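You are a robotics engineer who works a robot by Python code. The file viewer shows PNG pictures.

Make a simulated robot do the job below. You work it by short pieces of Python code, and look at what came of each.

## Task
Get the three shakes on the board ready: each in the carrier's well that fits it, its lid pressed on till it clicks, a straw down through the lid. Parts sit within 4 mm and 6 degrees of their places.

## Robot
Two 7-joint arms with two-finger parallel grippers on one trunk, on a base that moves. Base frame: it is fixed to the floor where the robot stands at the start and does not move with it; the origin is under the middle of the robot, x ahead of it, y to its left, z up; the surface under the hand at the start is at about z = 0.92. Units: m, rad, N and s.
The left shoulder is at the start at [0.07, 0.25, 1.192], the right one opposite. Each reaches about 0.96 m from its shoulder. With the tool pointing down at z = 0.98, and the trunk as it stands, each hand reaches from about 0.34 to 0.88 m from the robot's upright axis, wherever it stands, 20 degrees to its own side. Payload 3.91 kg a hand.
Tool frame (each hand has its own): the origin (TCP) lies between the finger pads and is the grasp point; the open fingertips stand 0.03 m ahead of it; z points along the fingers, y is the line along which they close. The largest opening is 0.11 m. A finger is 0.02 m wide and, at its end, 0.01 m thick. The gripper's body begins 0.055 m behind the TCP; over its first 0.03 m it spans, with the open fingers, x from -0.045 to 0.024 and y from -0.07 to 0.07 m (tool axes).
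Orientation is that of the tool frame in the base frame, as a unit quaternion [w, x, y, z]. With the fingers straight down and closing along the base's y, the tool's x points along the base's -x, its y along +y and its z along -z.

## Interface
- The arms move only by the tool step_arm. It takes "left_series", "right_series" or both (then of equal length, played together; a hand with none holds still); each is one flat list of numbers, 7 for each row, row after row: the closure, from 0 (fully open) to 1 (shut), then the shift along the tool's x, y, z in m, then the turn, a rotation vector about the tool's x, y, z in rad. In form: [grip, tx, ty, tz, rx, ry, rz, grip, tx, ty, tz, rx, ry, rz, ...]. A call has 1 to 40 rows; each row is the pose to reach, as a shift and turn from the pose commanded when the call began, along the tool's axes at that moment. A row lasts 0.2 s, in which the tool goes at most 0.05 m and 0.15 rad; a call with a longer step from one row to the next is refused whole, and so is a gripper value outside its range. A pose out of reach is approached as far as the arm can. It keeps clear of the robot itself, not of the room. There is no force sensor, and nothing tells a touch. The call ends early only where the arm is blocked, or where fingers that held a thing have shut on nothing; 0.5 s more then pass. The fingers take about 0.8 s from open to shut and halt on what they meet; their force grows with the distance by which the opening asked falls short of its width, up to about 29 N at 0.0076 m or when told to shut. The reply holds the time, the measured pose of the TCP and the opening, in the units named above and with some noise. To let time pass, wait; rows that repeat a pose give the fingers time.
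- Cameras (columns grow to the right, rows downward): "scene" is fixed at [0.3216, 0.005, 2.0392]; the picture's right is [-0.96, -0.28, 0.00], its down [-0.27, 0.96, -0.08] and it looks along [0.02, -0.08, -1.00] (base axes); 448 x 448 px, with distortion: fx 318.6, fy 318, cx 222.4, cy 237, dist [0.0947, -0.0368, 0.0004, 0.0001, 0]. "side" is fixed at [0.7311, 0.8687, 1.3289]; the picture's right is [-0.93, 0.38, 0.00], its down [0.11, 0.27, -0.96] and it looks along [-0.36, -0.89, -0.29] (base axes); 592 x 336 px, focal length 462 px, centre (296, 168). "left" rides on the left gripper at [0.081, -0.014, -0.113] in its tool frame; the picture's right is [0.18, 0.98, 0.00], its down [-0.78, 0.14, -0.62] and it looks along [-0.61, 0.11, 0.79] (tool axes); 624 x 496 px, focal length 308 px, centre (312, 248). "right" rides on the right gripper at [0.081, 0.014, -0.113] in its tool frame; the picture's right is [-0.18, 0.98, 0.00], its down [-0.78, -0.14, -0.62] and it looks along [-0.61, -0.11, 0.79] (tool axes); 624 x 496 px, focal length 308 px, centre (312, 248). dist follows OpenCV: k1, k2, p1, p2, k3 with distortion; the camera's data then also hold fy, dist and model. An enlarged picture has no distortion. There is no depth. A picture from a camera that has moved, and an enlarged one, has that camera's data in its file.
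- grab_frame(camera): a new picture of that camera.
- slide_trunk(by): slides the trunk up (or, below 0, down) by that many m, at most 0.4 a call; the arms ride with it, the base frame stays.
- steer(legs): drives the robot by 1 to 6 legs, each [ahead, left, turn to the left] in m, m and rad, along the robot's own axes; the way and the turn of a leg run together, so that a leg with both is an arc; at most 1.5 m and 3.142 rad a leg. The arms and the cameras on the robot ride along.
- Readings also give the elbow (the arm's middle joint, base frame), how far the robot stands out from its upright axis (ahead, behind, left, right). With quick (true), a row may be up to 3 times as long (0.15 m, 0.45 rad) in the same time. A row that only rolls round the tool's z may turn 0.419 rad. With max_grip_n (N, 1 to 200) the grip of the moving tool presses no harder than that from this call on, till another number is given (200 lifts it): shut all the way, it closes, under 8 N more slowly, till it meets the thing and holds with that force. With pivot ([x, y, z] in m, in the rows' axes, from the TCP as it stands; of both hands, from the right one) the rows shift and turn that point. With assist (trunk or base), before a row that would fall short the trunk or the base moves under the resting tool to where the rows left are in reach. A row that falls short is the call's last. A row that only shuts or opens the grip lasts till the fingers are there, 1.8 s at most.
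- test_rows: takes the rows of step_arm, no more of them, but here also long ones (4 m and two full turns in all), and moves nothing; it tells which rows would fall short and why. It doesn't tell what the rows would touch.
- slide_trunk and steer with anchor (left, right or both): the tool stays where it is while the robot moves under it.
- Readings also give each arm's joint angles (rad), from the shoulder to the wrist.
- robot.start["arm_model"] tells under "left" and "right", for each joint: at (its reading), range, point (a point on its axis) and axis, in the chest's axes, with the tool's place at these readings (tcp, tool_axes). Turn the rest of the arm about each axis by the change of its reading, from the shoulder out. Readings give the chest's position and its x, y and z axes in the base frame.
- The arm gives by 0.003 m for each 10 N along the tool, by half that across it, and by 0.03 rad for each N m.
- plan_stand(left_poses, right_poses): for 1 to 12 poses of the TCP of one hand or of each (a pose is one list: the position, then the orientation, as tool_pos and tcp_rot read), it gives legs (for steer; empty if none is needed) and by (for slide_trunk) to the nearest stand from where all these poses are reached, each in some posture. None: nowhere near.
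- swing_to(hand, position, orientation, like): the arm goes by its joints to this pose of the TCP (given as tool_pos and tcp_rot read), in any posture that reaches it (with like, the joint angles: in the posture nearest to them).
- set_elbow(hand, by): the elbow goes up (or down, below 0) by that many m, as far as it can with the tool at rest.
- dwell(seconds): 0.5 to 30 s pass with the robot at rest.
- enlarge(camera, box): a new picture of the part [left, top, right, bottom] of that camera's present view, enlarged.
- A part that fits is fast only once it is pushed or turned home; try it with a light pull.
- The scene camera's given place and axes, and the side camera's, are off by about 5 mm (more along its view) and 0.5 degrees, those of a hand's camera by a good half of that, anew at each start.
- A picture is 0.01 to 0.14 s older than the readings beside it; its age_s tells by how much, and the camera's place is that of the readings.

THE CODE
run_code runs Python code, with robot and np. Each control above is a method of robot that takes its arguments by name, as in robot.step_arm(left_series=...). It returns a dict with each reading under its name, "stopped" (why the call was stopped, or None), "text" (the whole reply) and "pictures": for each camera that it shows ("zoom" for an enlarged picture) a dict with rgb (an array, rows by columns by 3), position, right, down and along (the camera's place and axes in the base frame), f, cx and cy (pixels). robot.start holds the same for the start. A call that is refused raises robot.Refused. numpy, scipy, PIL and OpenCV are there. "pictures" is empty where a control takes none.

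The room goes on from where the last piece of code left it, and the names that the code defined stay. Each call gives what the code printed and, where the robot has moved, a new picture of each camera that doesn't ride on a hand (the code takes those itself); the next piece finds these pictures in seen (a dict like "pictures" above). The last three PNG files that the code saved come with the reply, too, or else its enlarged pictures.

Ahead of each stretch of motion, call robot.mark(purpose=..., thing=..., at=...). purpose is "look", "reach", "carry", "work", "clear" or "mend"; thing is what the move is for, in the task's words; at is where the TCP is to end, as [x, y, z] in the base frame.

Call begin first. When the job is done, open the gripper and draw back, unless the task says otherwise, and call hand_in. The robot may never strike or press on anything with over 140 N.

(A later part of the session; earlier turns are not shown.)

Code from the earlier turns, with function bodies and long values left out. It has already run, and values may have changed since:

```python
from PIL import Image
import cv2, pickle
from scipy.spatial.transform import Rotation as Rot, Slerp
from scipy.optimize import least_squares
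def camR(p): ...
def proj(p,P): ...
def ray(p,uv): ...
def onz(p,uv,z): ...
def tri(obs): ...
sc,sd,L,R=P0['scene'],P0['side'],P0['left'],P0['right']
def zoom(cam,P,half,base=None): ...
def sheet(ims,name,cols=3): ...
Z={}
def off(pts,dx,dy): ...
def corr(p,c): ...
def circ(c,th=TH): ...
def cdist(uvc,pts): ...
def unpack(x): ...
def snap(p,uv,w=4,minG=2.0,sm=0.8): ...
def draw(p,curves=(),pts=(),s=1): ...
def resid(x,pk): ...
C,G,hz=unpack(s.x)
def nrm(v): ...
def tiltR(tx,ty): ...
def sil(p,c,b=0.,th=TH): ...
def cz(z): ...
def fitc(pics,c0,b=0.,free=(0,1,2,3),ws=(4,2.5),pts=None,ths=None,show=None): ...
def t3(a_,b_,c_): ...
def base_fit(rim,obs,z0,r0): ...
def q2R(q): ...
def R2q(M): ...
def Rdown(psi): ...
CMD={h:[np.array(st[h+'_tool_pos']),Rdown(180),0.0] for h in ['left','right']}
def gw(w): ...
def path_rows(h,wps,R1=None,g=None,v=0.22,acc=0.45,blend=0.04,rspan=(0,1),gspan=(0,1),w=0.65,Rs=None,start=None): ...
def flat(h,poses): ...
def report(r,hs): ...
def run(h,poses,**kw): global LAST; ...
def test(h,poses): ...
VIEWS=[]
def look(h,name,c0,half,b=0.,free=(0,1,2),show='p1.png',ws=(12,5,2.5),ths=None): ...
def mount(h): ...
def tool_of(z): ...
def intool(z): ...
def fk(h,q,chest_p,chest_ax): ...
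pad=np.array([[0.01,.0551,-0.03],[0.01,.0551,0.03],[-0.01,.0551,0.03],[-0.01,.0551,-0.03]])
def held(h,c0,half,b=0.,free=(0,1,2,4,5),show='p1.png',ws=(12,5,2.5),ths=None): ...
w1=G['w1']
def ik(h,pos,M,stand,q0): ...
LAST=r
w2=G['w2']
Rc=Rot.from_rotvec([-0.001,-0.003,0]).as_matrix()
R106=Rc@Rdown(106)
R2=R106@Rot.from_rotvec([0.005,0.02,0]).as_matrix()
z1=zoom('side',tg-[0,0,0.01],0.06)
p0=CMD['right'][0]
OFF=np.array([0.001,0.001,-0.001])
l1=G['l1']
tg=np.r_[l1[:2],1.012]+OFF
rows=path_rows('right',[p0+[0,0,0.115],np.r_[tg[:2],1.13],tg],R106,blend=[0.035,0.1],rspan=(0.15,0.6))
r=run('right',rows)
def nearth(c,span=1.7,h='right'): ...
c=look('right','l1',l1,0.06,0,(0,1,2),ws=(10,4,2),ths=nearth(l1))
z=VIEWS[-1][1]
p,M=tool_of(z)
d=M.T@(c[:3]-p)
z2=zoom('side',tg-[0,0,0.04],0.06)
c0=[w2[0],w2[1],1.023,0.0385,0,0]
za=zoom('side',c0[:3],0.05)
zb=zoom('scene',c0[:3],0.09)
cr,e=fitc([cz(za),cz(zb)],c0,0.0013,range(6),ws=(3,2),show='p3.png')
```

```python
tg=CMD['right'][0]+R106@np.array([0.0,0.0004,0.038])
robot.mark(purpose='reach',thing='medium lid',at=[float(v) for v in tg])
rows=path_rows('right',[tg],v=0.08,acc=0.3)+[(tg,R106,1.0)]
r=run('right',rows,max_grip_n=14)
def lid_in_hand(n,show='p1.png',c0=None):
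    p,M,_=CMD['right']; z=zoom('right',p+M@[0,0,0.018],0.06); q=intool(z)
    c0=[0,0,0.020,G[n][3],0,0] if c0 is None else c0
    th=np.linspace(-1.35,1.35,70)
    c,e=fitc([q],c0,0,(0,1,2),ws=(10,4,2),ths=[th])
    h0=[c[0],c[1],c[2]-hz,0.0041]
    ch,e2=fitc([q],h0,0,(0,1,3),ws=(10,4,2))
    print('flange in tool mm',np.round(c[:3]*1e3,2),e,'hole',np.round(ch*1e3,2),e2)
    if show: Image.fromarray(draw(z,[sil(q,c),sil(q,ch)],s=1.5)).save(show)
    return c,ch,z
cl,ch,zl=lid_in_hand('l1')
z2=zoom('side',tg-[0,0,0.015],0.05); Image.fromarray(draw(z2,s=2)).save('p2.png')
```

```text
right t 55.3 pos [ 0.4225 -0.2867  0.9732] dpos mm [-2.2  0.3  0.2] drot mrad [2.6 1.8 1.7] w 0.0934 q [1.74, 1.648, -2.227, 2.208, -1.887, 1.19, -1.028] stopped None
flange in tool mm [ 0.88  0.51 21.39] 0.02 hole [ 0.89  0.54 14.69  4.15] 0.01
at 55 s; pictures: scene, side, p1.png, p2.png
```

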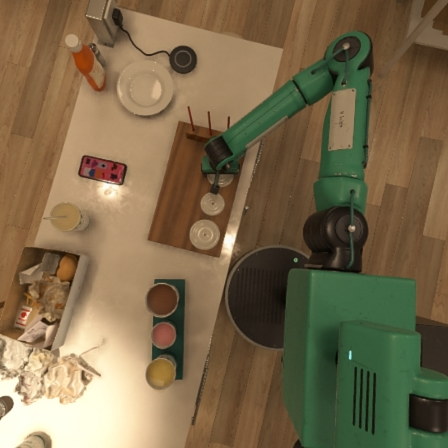

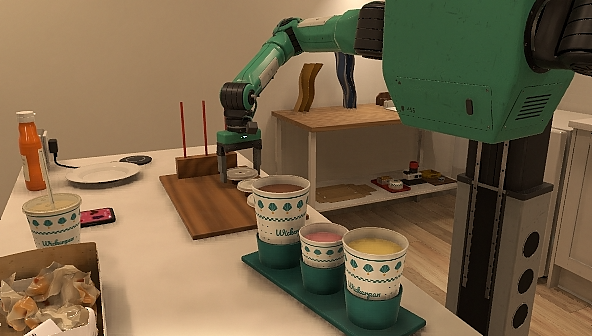

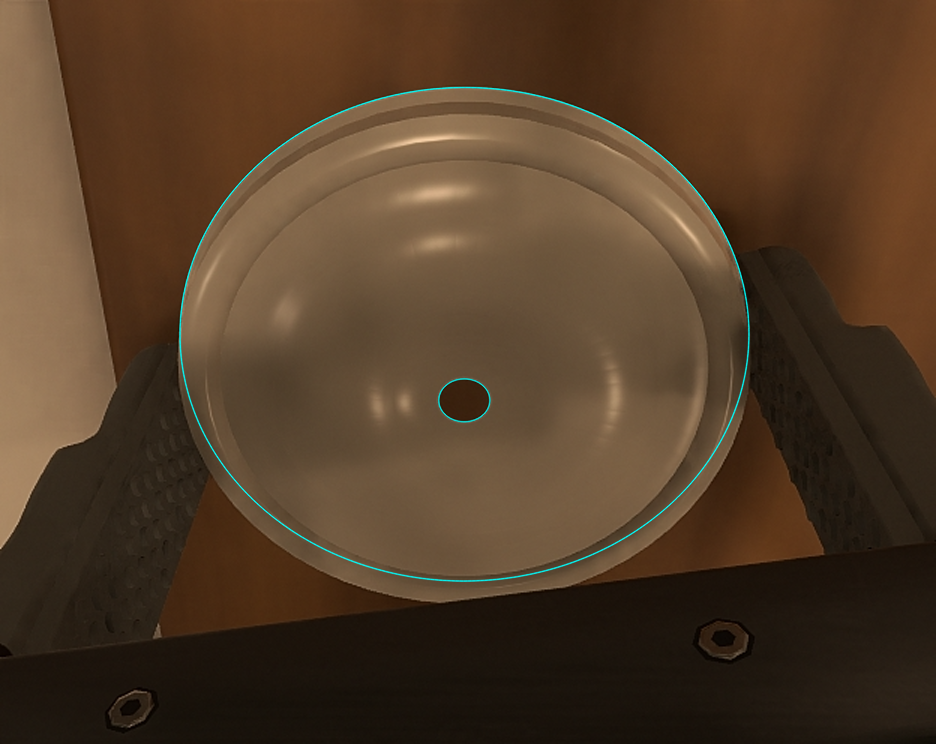

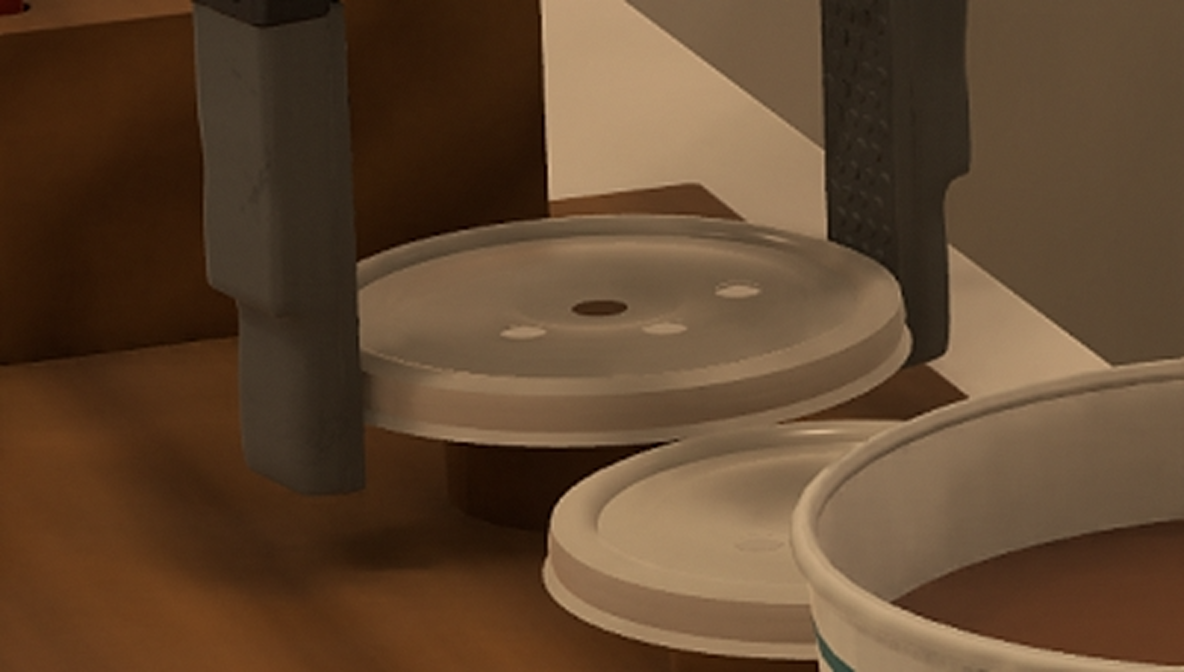

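```python
p0=CMD['right'][0]; Y2=G['Y2']
tg=np.r_[Y2[:2],Y2[2]+0.03+0.0205]+OFF-R106@np.array([0.0004,0,0])
robot.mark(purpose='carry',thing='medium lid',at=[float(tg[0]),float(tg[1]),float(tg[2]-0.03)])
r=run('right',path_rows('right',[np.r_[p0[:2],1.06],[0.42,0.02,1.14],np.r_[tg[:2],1.14],tg],blend=[0.06,0.1,0.035]))
cl,ch,zl=lid_in_hand('l1',show=None)
def rel(n,cup,cl,zl,span=0.55,show='p1.png'):
    p,M=tool_of(zl); q=cz(zl); a0=np.arctan2(M[1,0],M[0,0])
    cc,e=fitc([q],cup[:4],0.0013,(0,1),ws=(6,3,2),ths=[a0-0.17+np.linspace(-span,span,50)])
    lw=p+M@cl[:3]; print('hand cam: cup',cc,e,'lid',lw,'cup-lid mm',np.round((cc[:3]-lw)*1e3,1),'tool-cmd',np.round((p-CMD['right'][0])*1e3,1))
    zs_=zoom('side',(lw+cup[:3])/2,0.055); qs=cz(zs_); v=qs['position']-lw
    cs,e=fitc([qs],np.r_[lw,G[n][3],0,0],0,(0,2,4,5),ws=(6,3,2),ths=[np.arctan2(v[1],v[0])+np.linspace(-0.35,1.6,50)]); print('side: lid',cs,e)
    sheet([draw(zl,[sil(q,cc,0.0013)],s=1.5),draw(zs_,[sil(qs,cup,0.0013),sil(qs,cs)],s=1.5)],show,2)
    return cc,lw,cs
cc,lw,cs=rel('l1',Y2,cl,zl)
```

```text
right t 60.7 pos [0.4114 0.3716 1.0972] dpos mm [-3.3 -1.5  0.6] drot mrad [1.  3.  1.7] w 0.0929 q [1.693, -0.119, -1.775, 1.524, -1.44, 1.358, -0.035] stopped None
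flange in tool mm [ 0.83  0.5  21.55] 0.18 hole [ 0.76  0.52 14.85  4.15] 0.01
hand cam: cup [0.4147 0.3734 1.0471 0.0447] 0.68 lid [0.413  0.3724 1.0764] cup-lid mm [  1.7   1.  -29.2] tool-cmd [-2.  -1.5  1.3]
side: lid [0.4125 0.3724 1.0771 0.047  0.0011 0.0085] 0.02
at 61 s; pictures: scene, side, p1.png
```

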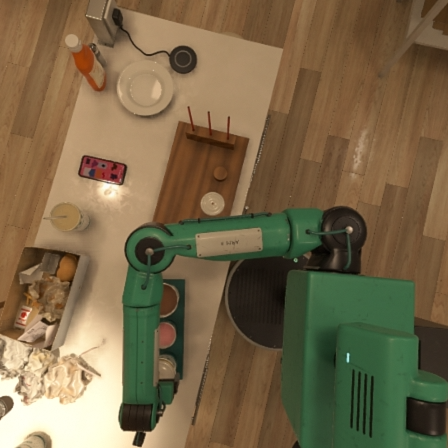

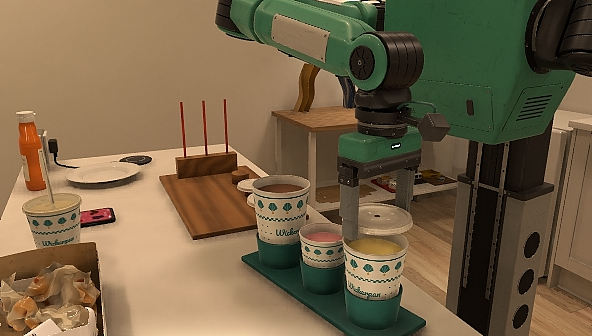

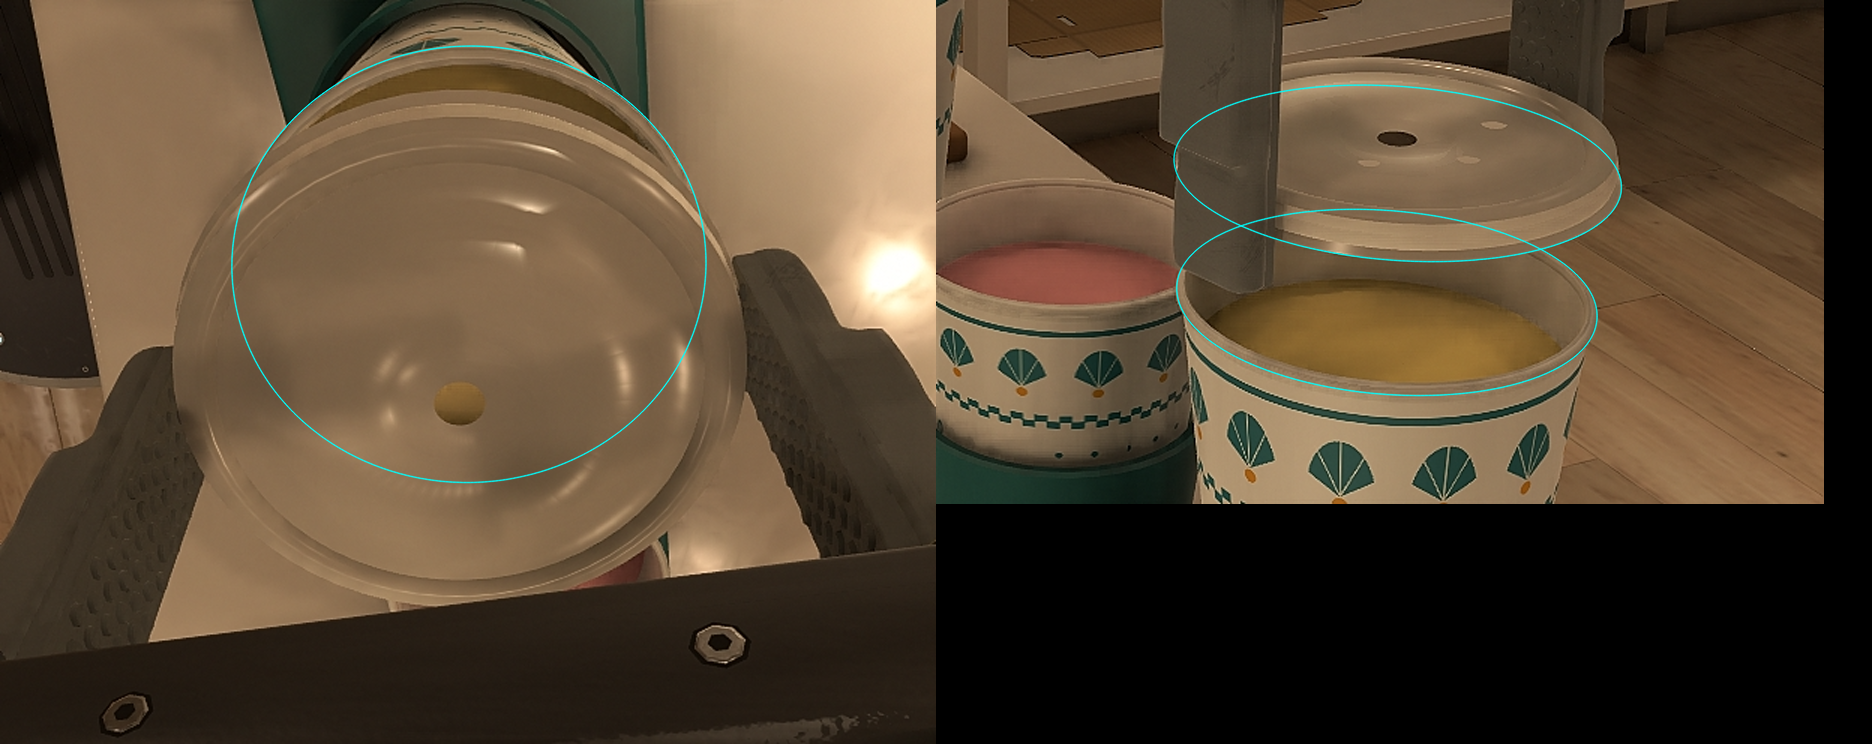

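```python
p0=CMD['right'][0]; tg=p0+[0.0015,0.0008,-0.038]
robot.mark(purpose='work',thing='medium lid',at=[float(v) for v in tg])
r=run('right',path_rows('right',[tg+[0,0,0.022],tg],v=0.035,acc=0.1,blend=0.008),max_grip_n=20)
def seat(n,cup,show='p1.png',z0=-0.004):
    cl,ch,zl=lid_in_hand(n,show=None); p,M=tool_of(zl); lw=p+M@cl[:3]; print('lid',lw,'tool-cmd',np.round((p-CMD['right'][0])*1e3,1))
    zs_=zoom('side',lw-[0,0,0.012],0.05); qs=cz(zs_); v=qs['position']-lw
    cs,e=fitc([qs],np.r_[cup[:2],lw[2],G[n][3],0,0],0,(0,2,4,5),ws=(6,3,2),ths=[np.arctan2(v[1],v[0])+np.linspace(-0.35,1.6,50)]); print('side: lid',cs,e,'flange-rim mm',round((cs[2]-cup[2])*1e3,1))
    sheet([draw(zl,s=1.5),draw(zs_,[],sil(qs,cs,0,np.linspace(0,6.28,40)),s=1.5)],show,2); return zs_,cs
zs_,cs=seat('l1',Y2)
```

```text
right t 62.6 pos [0.415  0.3734 1.0642] dpos mm [-1.2 -0.5  5.6] drot mrad [1.4 0.2 1.7] w 0.0929 q [1.646, -0.133, -1.826, 1.503, -1.482, 1.309, -0.037] stopped None
flange in tool mm [-0.51  0.32 19.59] 0.26 hole [ 2.03  0.78 12.89  4.1 ] 0.01
lid [0.415  0.3732 1.0455] tool-cmd [-1.7 -0.3  6.5]
side: lid [0.4143 0.3724 1.0471 0.047  0.0038 0.0321] 0.18 flange-rim mm -0.1
at 63 s; pictures: scene, side, p1.png
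```

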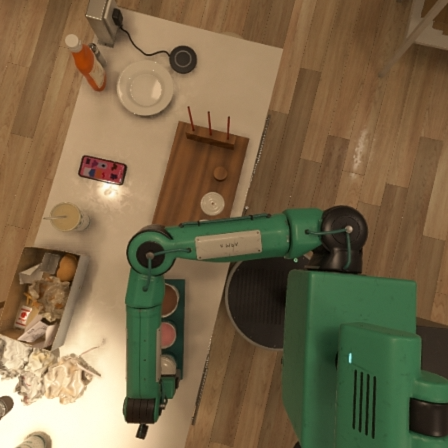

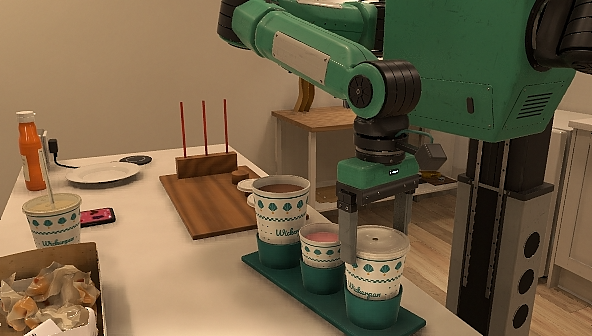

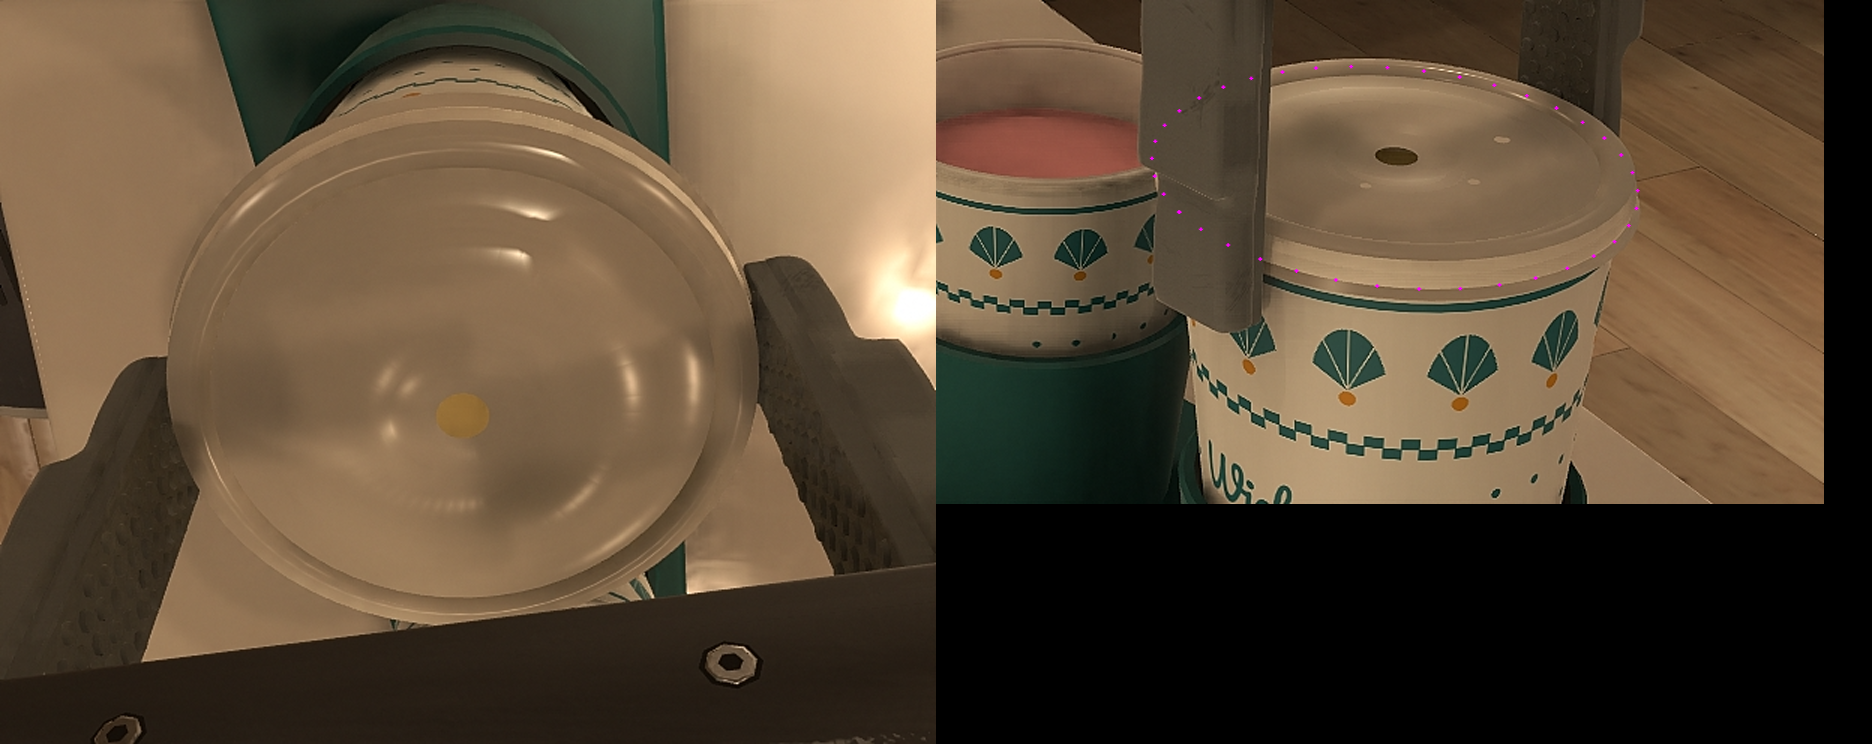

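```python
# lid model from the view on its stand
nm,z,c,_,_,_=[v for v in VIEWS if v[0]=='l1'][-1]; q=cz(z); a0=np.radians(106-10)
ct,e=fitc([q,cz(Z['right','l1']),cz(Z['side','l1'])][:1],[c[0],c[1],c[2]+0.006,0.0463],0,(2,3),ws=(4,2),ths=[a0+np.pi+np.linspace(-1.3,1.3,60)]); print(ct-c,e)
TOPZ,TOPR=ct[2]-c[2],ct[3]-c[3]
def lid_curves(q,v,rad,near=(-1.35,1.35),far=(-1.3,1.3)):
    n=tiltR(v[3],v[4])[:,2]; d=q['position']-v[:3]; a0=np.arctan2(d[1],d[0]); out=[]
    for dz,rr,th in((0,rad,a0+np.linspace(*near,60)),(TOPZ,rad+TOPR,a0+np.pi+np.linspace(*far,60)),(hz,0.00415,np.linspace(0,6.28,30))):
        out.append((np.r_[v[:3]+n*dz,rr,v[3:5]],th))
    return out
def lid_fit(q,v0,rad,free=range(5),use=(0,1,2),ws=(10,5,2.5,2),**kw):
    v=np.array(v0,float); free=list(free)
    for w in ws:
        PP=[snap(q,sil(q,c_,0,th),w,minG=1.2)[0] for c_,th in lid_curves(q,v,rad,**kw)]
        def f(x_):
            vv=v.copy(); vv[free]=x_
            return np.concatenate([cdist(sil(q,c_),PP[i]) for i,(c_,th) in enumerate(lid_curves(q,vv,rad,**kw)) if i in use and len(PP[i])])
        s=least_squares(f,v[free],x_scale=1e-3,loss='cauchy',f_scale=max(0.7,w/4)); v[free]=s.x
    return v,round(float(np.median(np.abs(s.fun))),2),[sil(q,c_,0,th[::3]) for c_,th in lid_curves(q,v,rad,**kw)]
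def seat(n,cup,show='p1.png',ty=0.0,dz=0.0215):
    p,M,_=CMD['right']; zl=zoom('right',np.array(LAST['right_tool_pos'])+M@[0,0,dz],0.06); p,M=tool_of(zl)
    v,e,cv_=lid_fit(cz(zl),np.r_[p+M@[0.0008,0.0005,dz],0,ty],G[n][3]); print('hand: lid',v,e,'in tool',np.round(M.T@(v[:3]-p)*1e3,2),'tool-cmd',np.round((p-CMD['right'][0])*1e3,1))
    zs_=zoom('side',np.r_[cup[:2],cup[2]-0.014],0.05); qs=cz(zs_)
    v2,e,cv2_=lid_fit(qs,np.r_[cup[:2],v[2]+0.0005,v[3:]],G[n][3],free=(0,2,3,4),use=(0,2),ws=(5,2.5,2),near=(-0.35,1.6)); print('side: lid',v2,e,'flange-rim mm',round((v2[2]-cup[2])*1e3,1))
    sheet([draw(zl,[],np.vstack(cv_),s=1.5),draw(zs_,[],np.vstack(cv2_),s=1.5)],show,2); return zs_,v,v2
zs_,v,v2=seat('l1',Y2,ty=0.05)
```

```text
[ 0.      0.      0.0073 -0.0015] 0.03
hand: lid [ 0.4148  0.3745  1.0438 -0.0002  0.0092] 0.21 in tool [ 0.8   0.49 21.37] tool-cmd [-1.7 -0.3  6.5]
side: lid [0.4135 0.3724 1.0432 0.0107 0.0106] 0.24 flange-rim mm -4.0
at 63 s; pictures: p1.png
```

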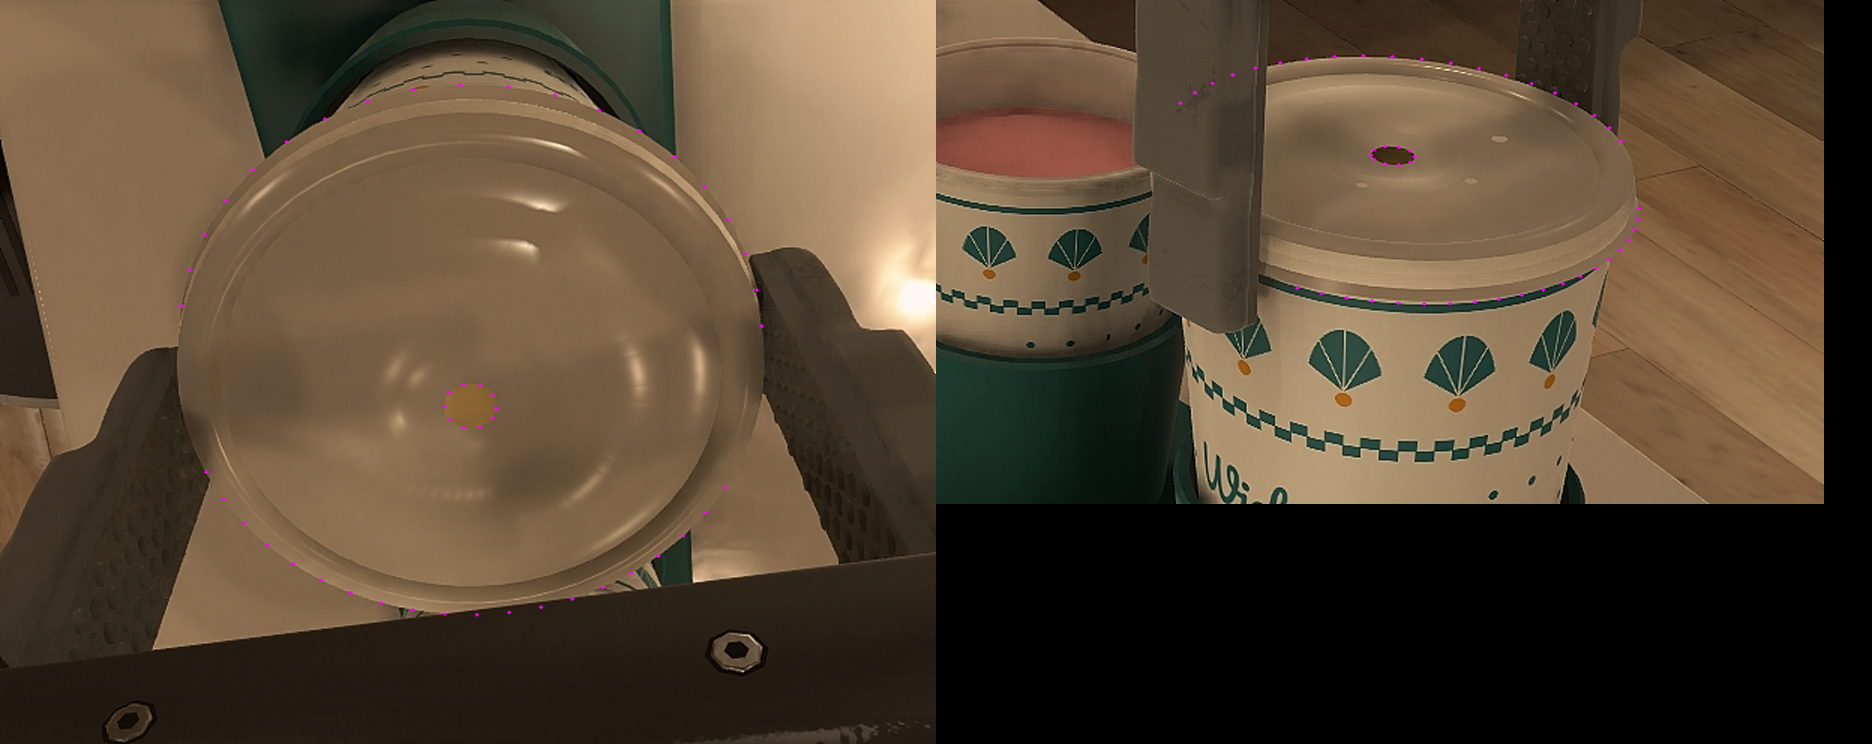

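```python
p0=CMD['right'][0]; tg=p0+[-0.0003,-0.0003,-0.005]
robot.mark(purpose='work',thing='medium lid',at=[float(v) for v in tg])
r=run('right',[(p0+(tg-p0)*k/3,R106,1.0) for k in (1,2,3)])
zs_,v,v2=seat('l1',Y2)
```

```text
right t 63.2 pos [0.4149 0.3736 1.0622] dpos mm [-1.   0.   8.6] drot mrad [ 3.  -1.   1.7] w 0.0929 q [1.644, -0.134, -1.827, 1.501, -1.484, 1.309, -0.037] stopped None
hand: lid [ 0.4137  0.3742  1.0422 -0.0004  0.0075] 0.19 in tool [ 0.78  0.51 21.38] tool-cmd [-2.6 -0.3 10. ]
side: lid [ 0.4134  0.3724  1.0422 -0.0032  0.0029] 0.02 flange-rim mm -5.0
at 63 s; pictures: scene, side, p1.png
```

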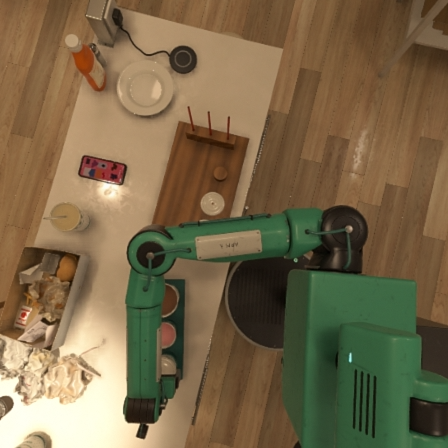

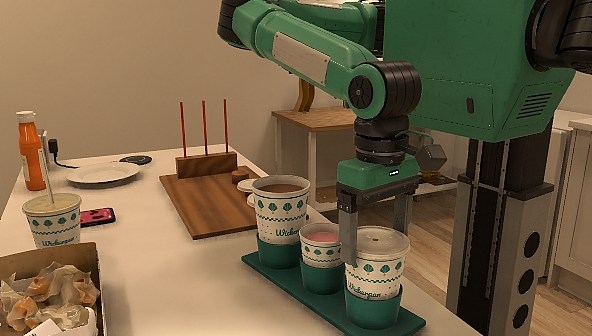

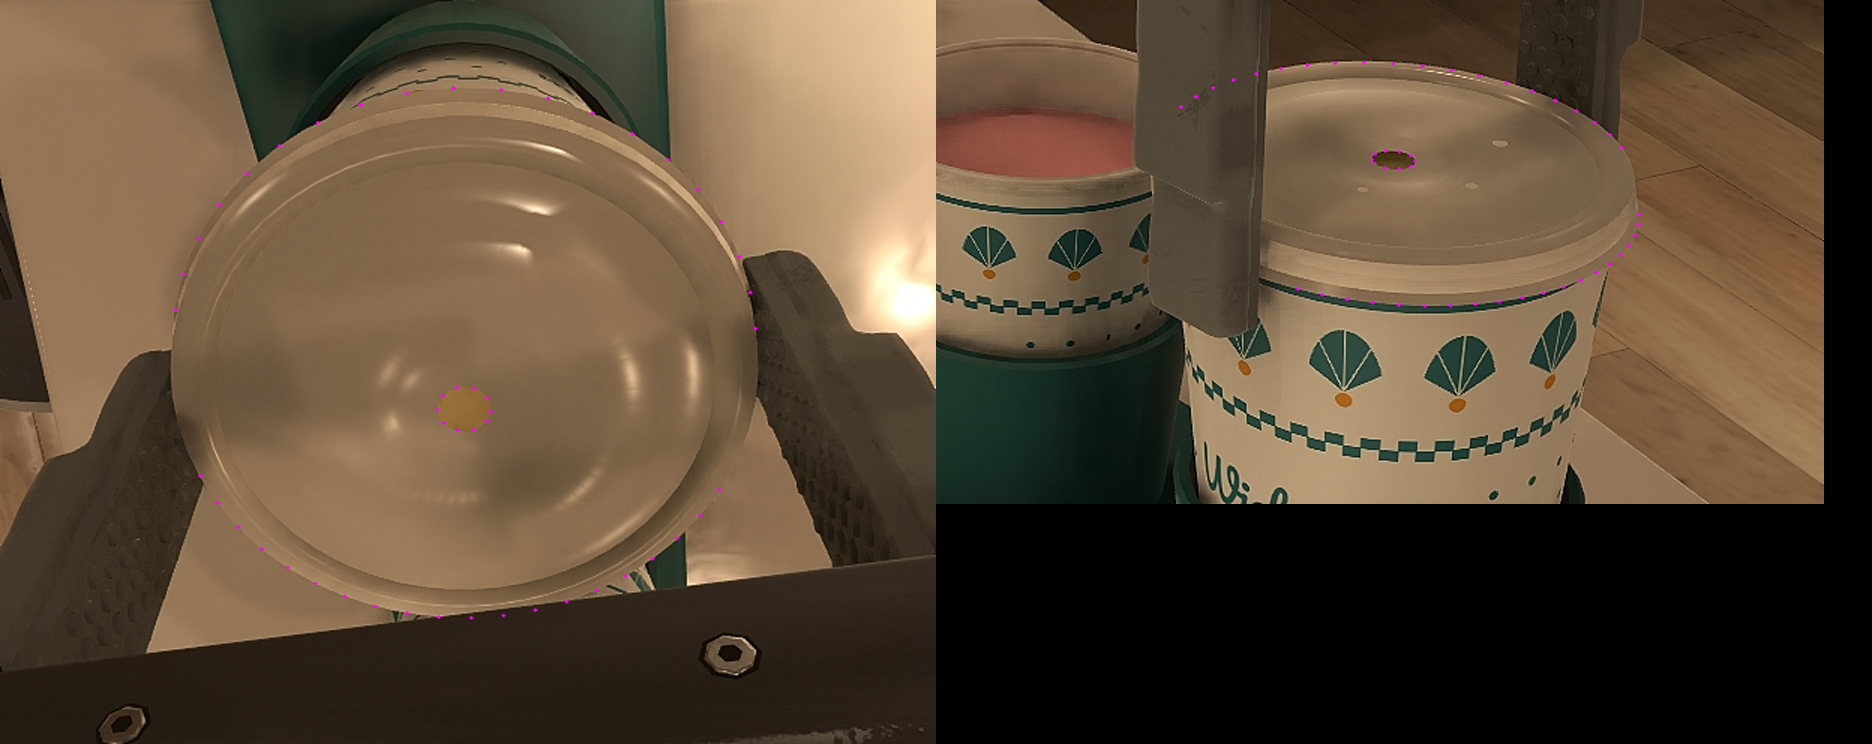

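```python
def shift_of(za,zb,P,hw=45,hh=22):
    u,v_=np.round(proj(cz(za),P)[0]).astype(int); ga=cv2.cvtColor(za['rgb'],cv2.COLOR_RGB2GRAY); gb=cv2.cvtColor(zb['rgb'],cv2.COLOR_RGB2GRAY)
    T=ga[v_-hh:v_+hh,u-hw:u+hw]; S=gb[v_-hh-28:v_+hh+10,u-hw-10:u+hw+10]; m=cv2.matchTemplate(S,T,cv2.TM_CCOEFF_NORMED); j,i=np.unravel_index(m.argmax(),m.shape)
    dj=0.5*(m[j-1,i]-m[j+1,i])/(m[j-1,i]-2*m[j,i]+m[j+1,i]) if 0<j<m.shape[0]-1 else 0
    k=(proj(cz(za),P+np.array([0,0,0.001]))-proj(cz(za),P))[0,1]; return round((j+dj-28)/k,2),round(float(m.max()),2)
def wall(cup,dz=0.022): return np.array(cup[:3])+np.r_[nrm(sd['position'][:2]-cup[:2])*(cup[3]-0.004),-dz]
pp=CMD['right'][0].copy(); zpress=zs_
robot.mark(purpose='work',thing='medium lid',at=[float(v) for v in pp+[0,0,0.0135]])
r=run('right',[(pp+[0,0,d_],R106,1.0) for d_ in (0.005,0.009,0.012,0.0135)])
zs_,v,v2=seat('l1',Y2); print('cup rose mm',shift_of(zpress,zs_,wall(Y2)))
```

```text
right t 64.5 pos [0.415  0.3723 1.0666] dpos mm [-0.9 -1.3 -0.5] drot mrad [1.  3.  1.7] w 0.0929 q [1.651, -0.127, -1.82, 1.508, -1.475, 1.314, -0.037] stopped None
hand: lid [0.416  0.3723 1.0465 0.0055 0.0093] 0.17 in tool [ 0.81  0.5  21.36] tool-cmd [-0.2 -2.1  0.7]
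side: lid [0.4142 0.3724 1.0465 0.0018 0.0038] 0.04 flange-rim mm -0.6
cup rose mm (np.float64(4.0), 0.94)
at 64 s; pictures: scene, side, p1.png
```

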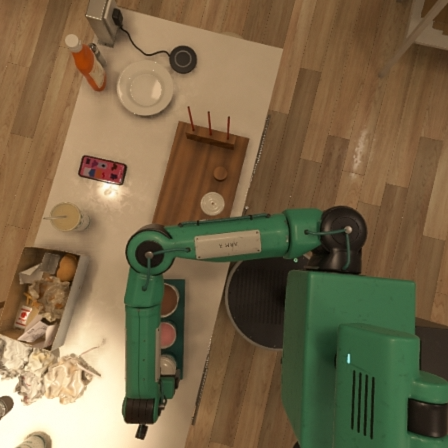

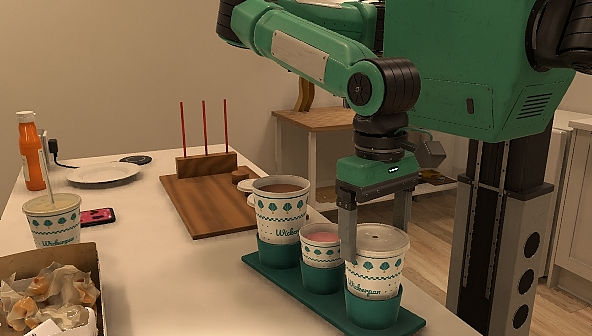

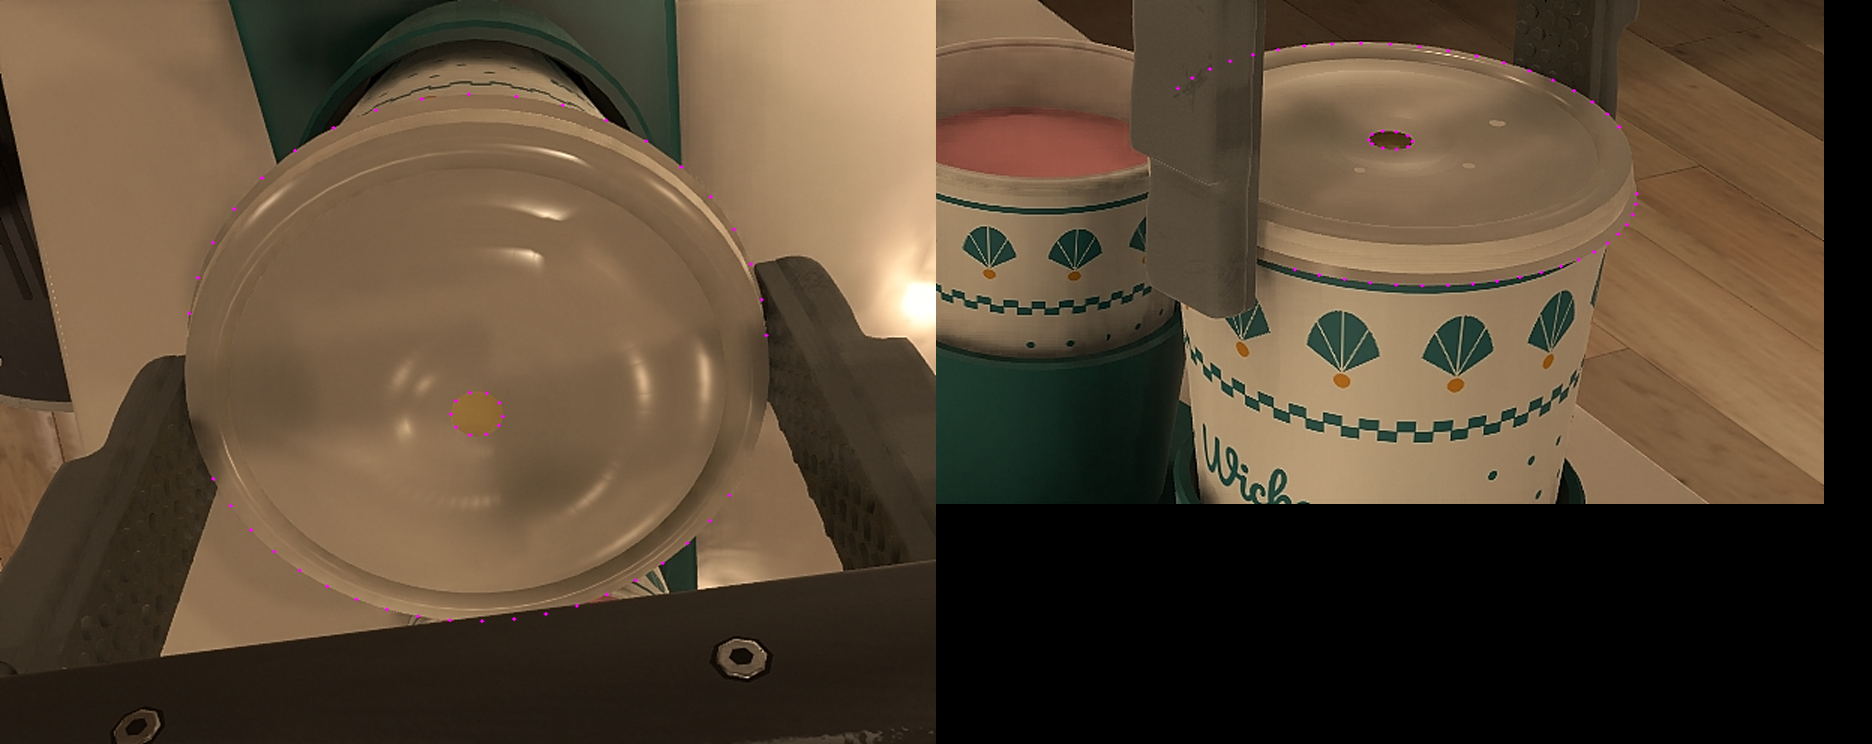

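```python
def release_to(thing,nxt,tg,zs=1.135,at=None,g=0.0,R=None,down=0.0058):
    p0=CMD['right'][0]-[0,0,down]; M=CMD['right'][1]
    robot.mark(purpose='work',thing=thing,at=[float(v) for v in p0])
    run('right',[(p0+[0,0,down/2],M,1.0),(p0,M,1.0)])
    robot.mark(purpose='clear',thing=thing,at=[float(p0[0]),float(p0[1]),zs])
    run('right',[(p0,M,0.0)])
def to_lid(n,thing,zs=1.14):
    p0=CMD['right'][0]; l=G[n]; tg=np.r_[l[:2],1.010]+[0.0013,0.001,-0.001]
    robot.mark(purpose='reach',thing=thing,at=[float(tg[0]),float(tg[1]),0.973])
    rows=path_rows('right',[np.r_[p0[:2],zs],np.r_[tg[:2],zs-0.008],tg],R106,blend=[0.03,0.1])
    print('min z near chocolate cup',min(q[0][2] for q in rows if np.linalg.norm(q[0][:2]-w1[:2])<0.09))
    run('right',rows)
    c=look('right',n,l,0.065,0,(0,1,2),ws=(10,4,2),ths=nearth(l))
    z=VIEWS[-1][1]; p,M=tool_of(z); d=M.T@(c[:3]-p); print('in tool',d,p-CMD['right'][0]); return d
release_to('medium lid',None,None)
d=to_lid('l2','small lid')
def lid_state(n,cup,show='p2.png'):
    za=zoom('side',np.r_[cup[:2],cup[2]-0.014],0.05); qs=cz(za)
    v2,e,cv_=lid_fit(qs,np.r_[cup[:2],cup[2]-0.005,0,0],G[n][3],free=(0,2,3,4),use=(0,2),ws=(4,2.5,2),near=(-1.5,1.5)); print(n,'side: lid',v2,e,'flange-rim mm',round((v2[2]-cup[2])*1e3,1))
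    if show: Image.fromarray(draw(za,[],np.vstack(cv_),s=1.5)).save(show)
    return v2,za
lid_state('l1',Y2);
```

```text
right t 65.3 pos [0.4148 0.3728 1.0621] dpos mm [-1.1 -0.8  0.8] drot mrad [ 3.  -1.   1.7] w 0.0929 q [1.646, -0.129, -1.826, 1.51, -1.484, 1.307, -0.033] stopped None
right t 65.9 pos [0.4157 0.3725 1.0621] dpos mm [-0.2 -1.1  0.8] drot mrad [ 3.  -1.   1.7] w 0.11 q [1.644, -0.131, -1.827, 1.506, -1.484, 1.307, -0.033] stopped None
min z near chocolate cup 1.1362704402642343
right t 71.1 pos [ 0.4175 -0.1777  1.009 ] dpos mm [-2.7 -0.3 -0. ] drot mrad [4.2 0.6 1.7] w 0.11 q [1.679, 1.4, -2.107, 2.351, -1.873, 1.253, -0.656] stopped None
l2 [ 0.4189 -0.178   0.9517  0.0412] d mm [ 0.   0.4 -2.4] err 0.02
in tool [0.0003 0.0007 0.0571] [-0.002  -0.0012 -0.0002]
l1 side: lid [ 0.4136  0.3724  1.0425 -0.0008  0.0012] 0.05 flange-rim mm -4.7
at 71 s; pictures: scene, side, p1.png, p2.png
```

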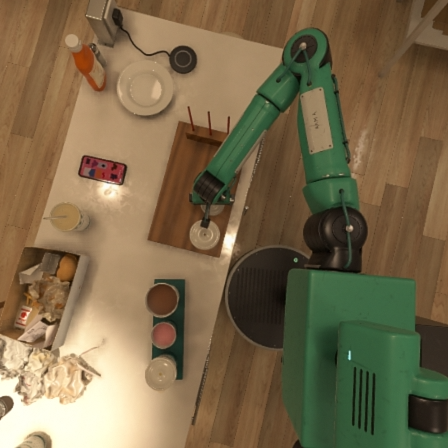

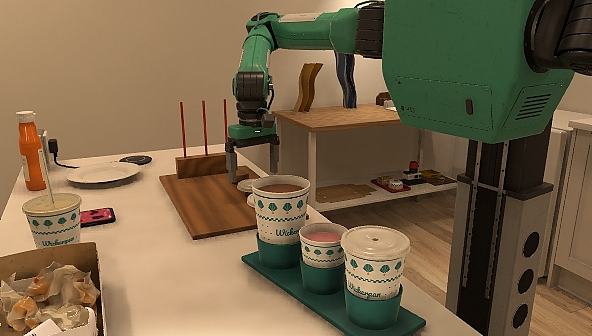

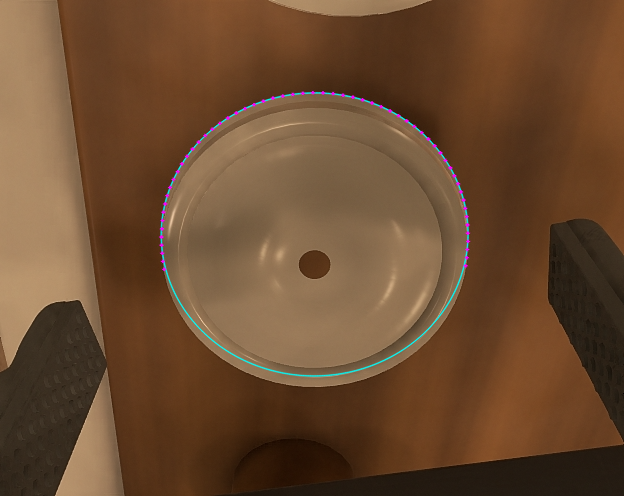

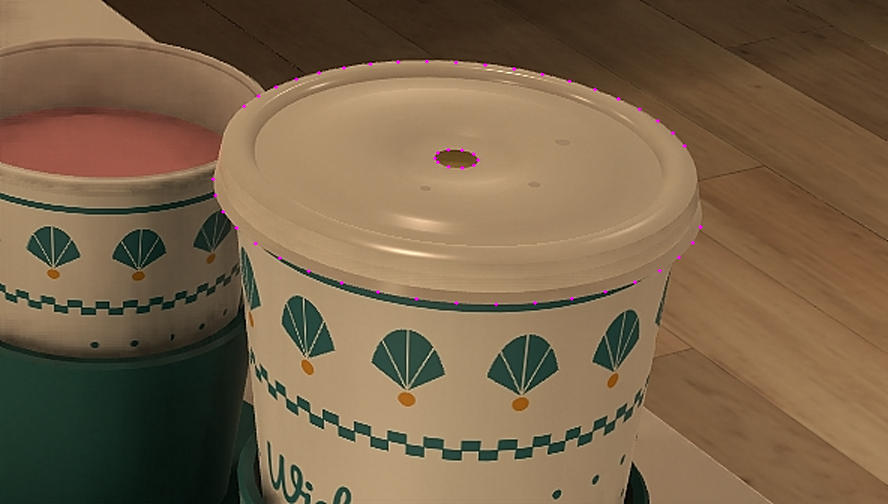

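```python
def take_lid(n,thing,d,cup):
    tg=CMD['right'][0]+R106@np.array([d[0]-0.0003,d[1]-0.0005,d[2]-0.0205])
    robot.mark(purpose='reach',thing=thing,at=[float(v) for v in tg])
    r=run('right',path_rows('right',[tg+[0,0,0.024],tg],v=0.08,acc=0.3,blend=0.01)+[(tg,R106,1.0)],max_grip_n=20)
    if r['stopped'] or abs(r['right_gripper_width']-2*G[n][3])>0.003 or r['right_tool_pos'][2]-tg[2]>0.003: print('grip not as expected'); return False
    cl,ch,zl=lid_in_hand(n,show=None)
    if abs(cl[2]-0.0215)>0.003: print('lid not as expected'); return False
    p0=tg; tg=np.r_[cup[:2],cup[2]+0.03+0.0205]+[0.002,0.001,-0.001]
    robot.mark(purpose='carry',thing=thing,at=[float(tg[0]),float(tg[1]),float(tg[2]-0.035)])
    run('right',path_rows('right',[np.r_[p0[:2],1.08],[0.44,0.02,1.14],np.r_[tg[:2],1.14],tg],blend=[0.06,0.1,0.035])); return True
P2=G['P2']
if take_lid('l2','small lid',d,P2):
    cl,ch,zl=lid_in_hand('l2',show=None); cc,lw,cs=rel('l2',P2,cl,zl)
```

```text
right t 73.5 pos [ 0.4193 -0.1779  0.973 ] dpos mm [-1.2 -0.6  0.6] drot mrad [-1.   7.   0.1] w 0.0814 q [1.595, 1.356, -2.135, 2.304, -1.948, 1.176, -0.627] stopped None
flange in tool mm [ 0.71  0.54 19.92] 0.01 hole [ 0.71  0.53 13.23  4.15] 0.0
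right t 78.1 pos [0.442  0.2709 1.0731] dpos mm [-2.3 -1.4  0.8] drot mrad [-2.2  5.4  0.1] w 0.0813 q [1.686, 0.129, -1.834, 1.758, -1.503, 1.306, -0.045] stopped None
flange in tool mm [ 0.69  0.48 19.98] 0.03 hole [ 0.66  0.5  13.28  4.15] 0.01
hand cam: cup [0.4407 0.2707 1.0228 0.0389] 0.64 lid [0.4424 0.2713 1.0535] cup-lid mm [ -1.7  -0.6 -30.6] tool-cmd [-2.  -1.8  1.1]
side: lid [ 0.4415  0.2713  1.0549  0.0412 -0.0052  0.0031] 0.02
at 78 s; pictures: scene, side, p1.png
```

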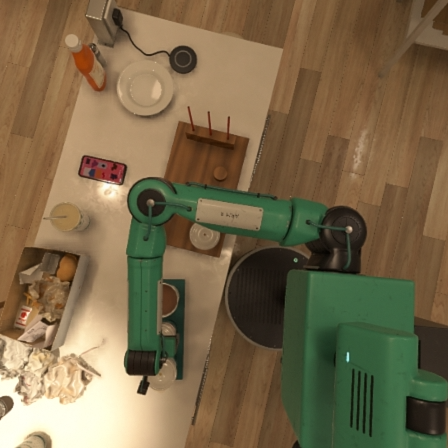

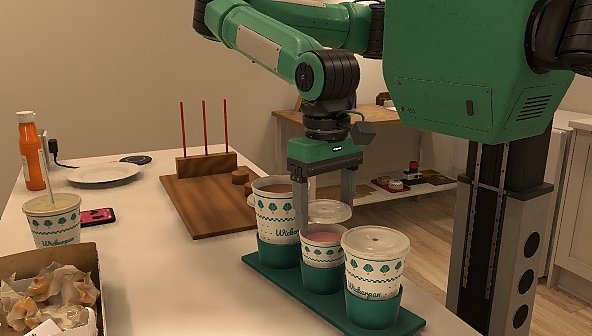

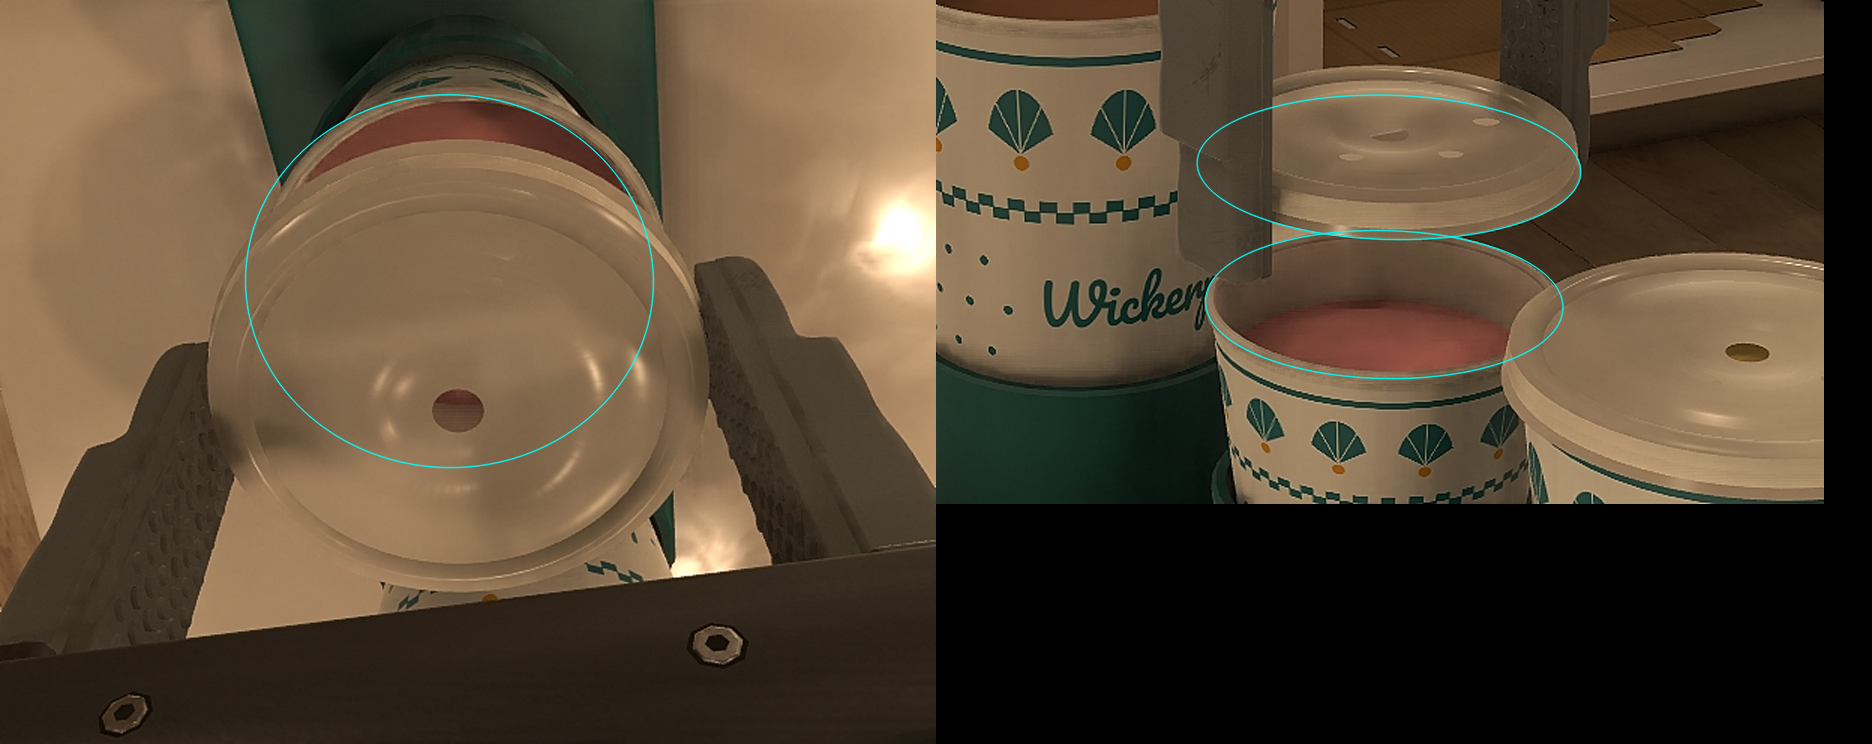

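```python
q=cz(zl); p,M=tool_of(zl); a0=np.arctan2(M[1,0],M[0,0])
cc,e=fitc([q],P2[:4],0.0013,(0,1),pts=[np.array([(283,185),(661,205),(462,87),(310,148),(625,152)])/1.5],ws=(2,1.5),ths=[a0-0.17+np.linspace(-1.1,1.1,70)]); print(cc,e,np.round((cc[:3]-lw)*1e3,1))
z=zoom('right',P2[:3]+M@[0.025,0,0],0.036); Image.fromarray(draw(z,[],sil(cz(z),cc,0.0013,np.linspace(0,6.28,50)),s=1.5)).save('p1.png')
```

```text
[0.4434 0.2728 1.0228 0.0389] 0.3 [  1.    1.5 -30.6]
at 78 s; pictures: p1.png
```

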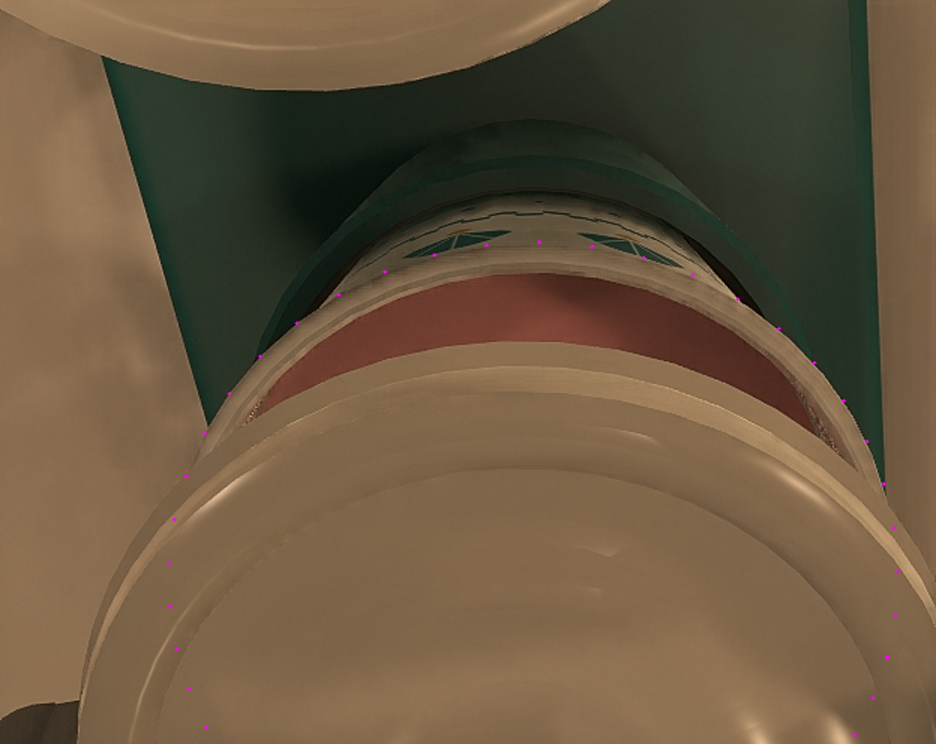

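```python
def press(n,thing,cup,dxy,zfl):
    p0=CMD['right'][0]; tg=p0+[dxy[0],dxy[1],cup[2]-0.005-zfl-0.0083]
    robot.mark(purpose='work',thing=thing,at=[float(v) for v in tg])
    run('right',path_rows('right',[tg+[0,0,0.028],tg],v=0.03,acc=0.07,blend=0.008))
    return seat(n,cup,dz=cl[2])
zpress,v,v2=press('l2','small lid',P2,(0.0011,0.0007),cs[2])
```

```text
right t 80.4 pos [0.4437 0.2716 1.0367] dpos mm [-1.7 -1.4  9.8] drot mrad [ 0.2 -1.4  1.7] w 0.0814 q [1.637, 0.11, -1.887, 1.728, -1.559, 1.255, -0.045] stopped None
hand: lid [ 0.4428  0.273   1.0162 -0.0048  0.0082] 0.03 in tool [ 0.75  0.54 19.71] tool-cmd [-2.9 -0.9  8.9]
side: lid [0.4425 0.2713 1.0175 0.0183 0.0017] 0.27 flange-rim mm -5.3
at 80 s; pictures: scene, side, p1.png
```

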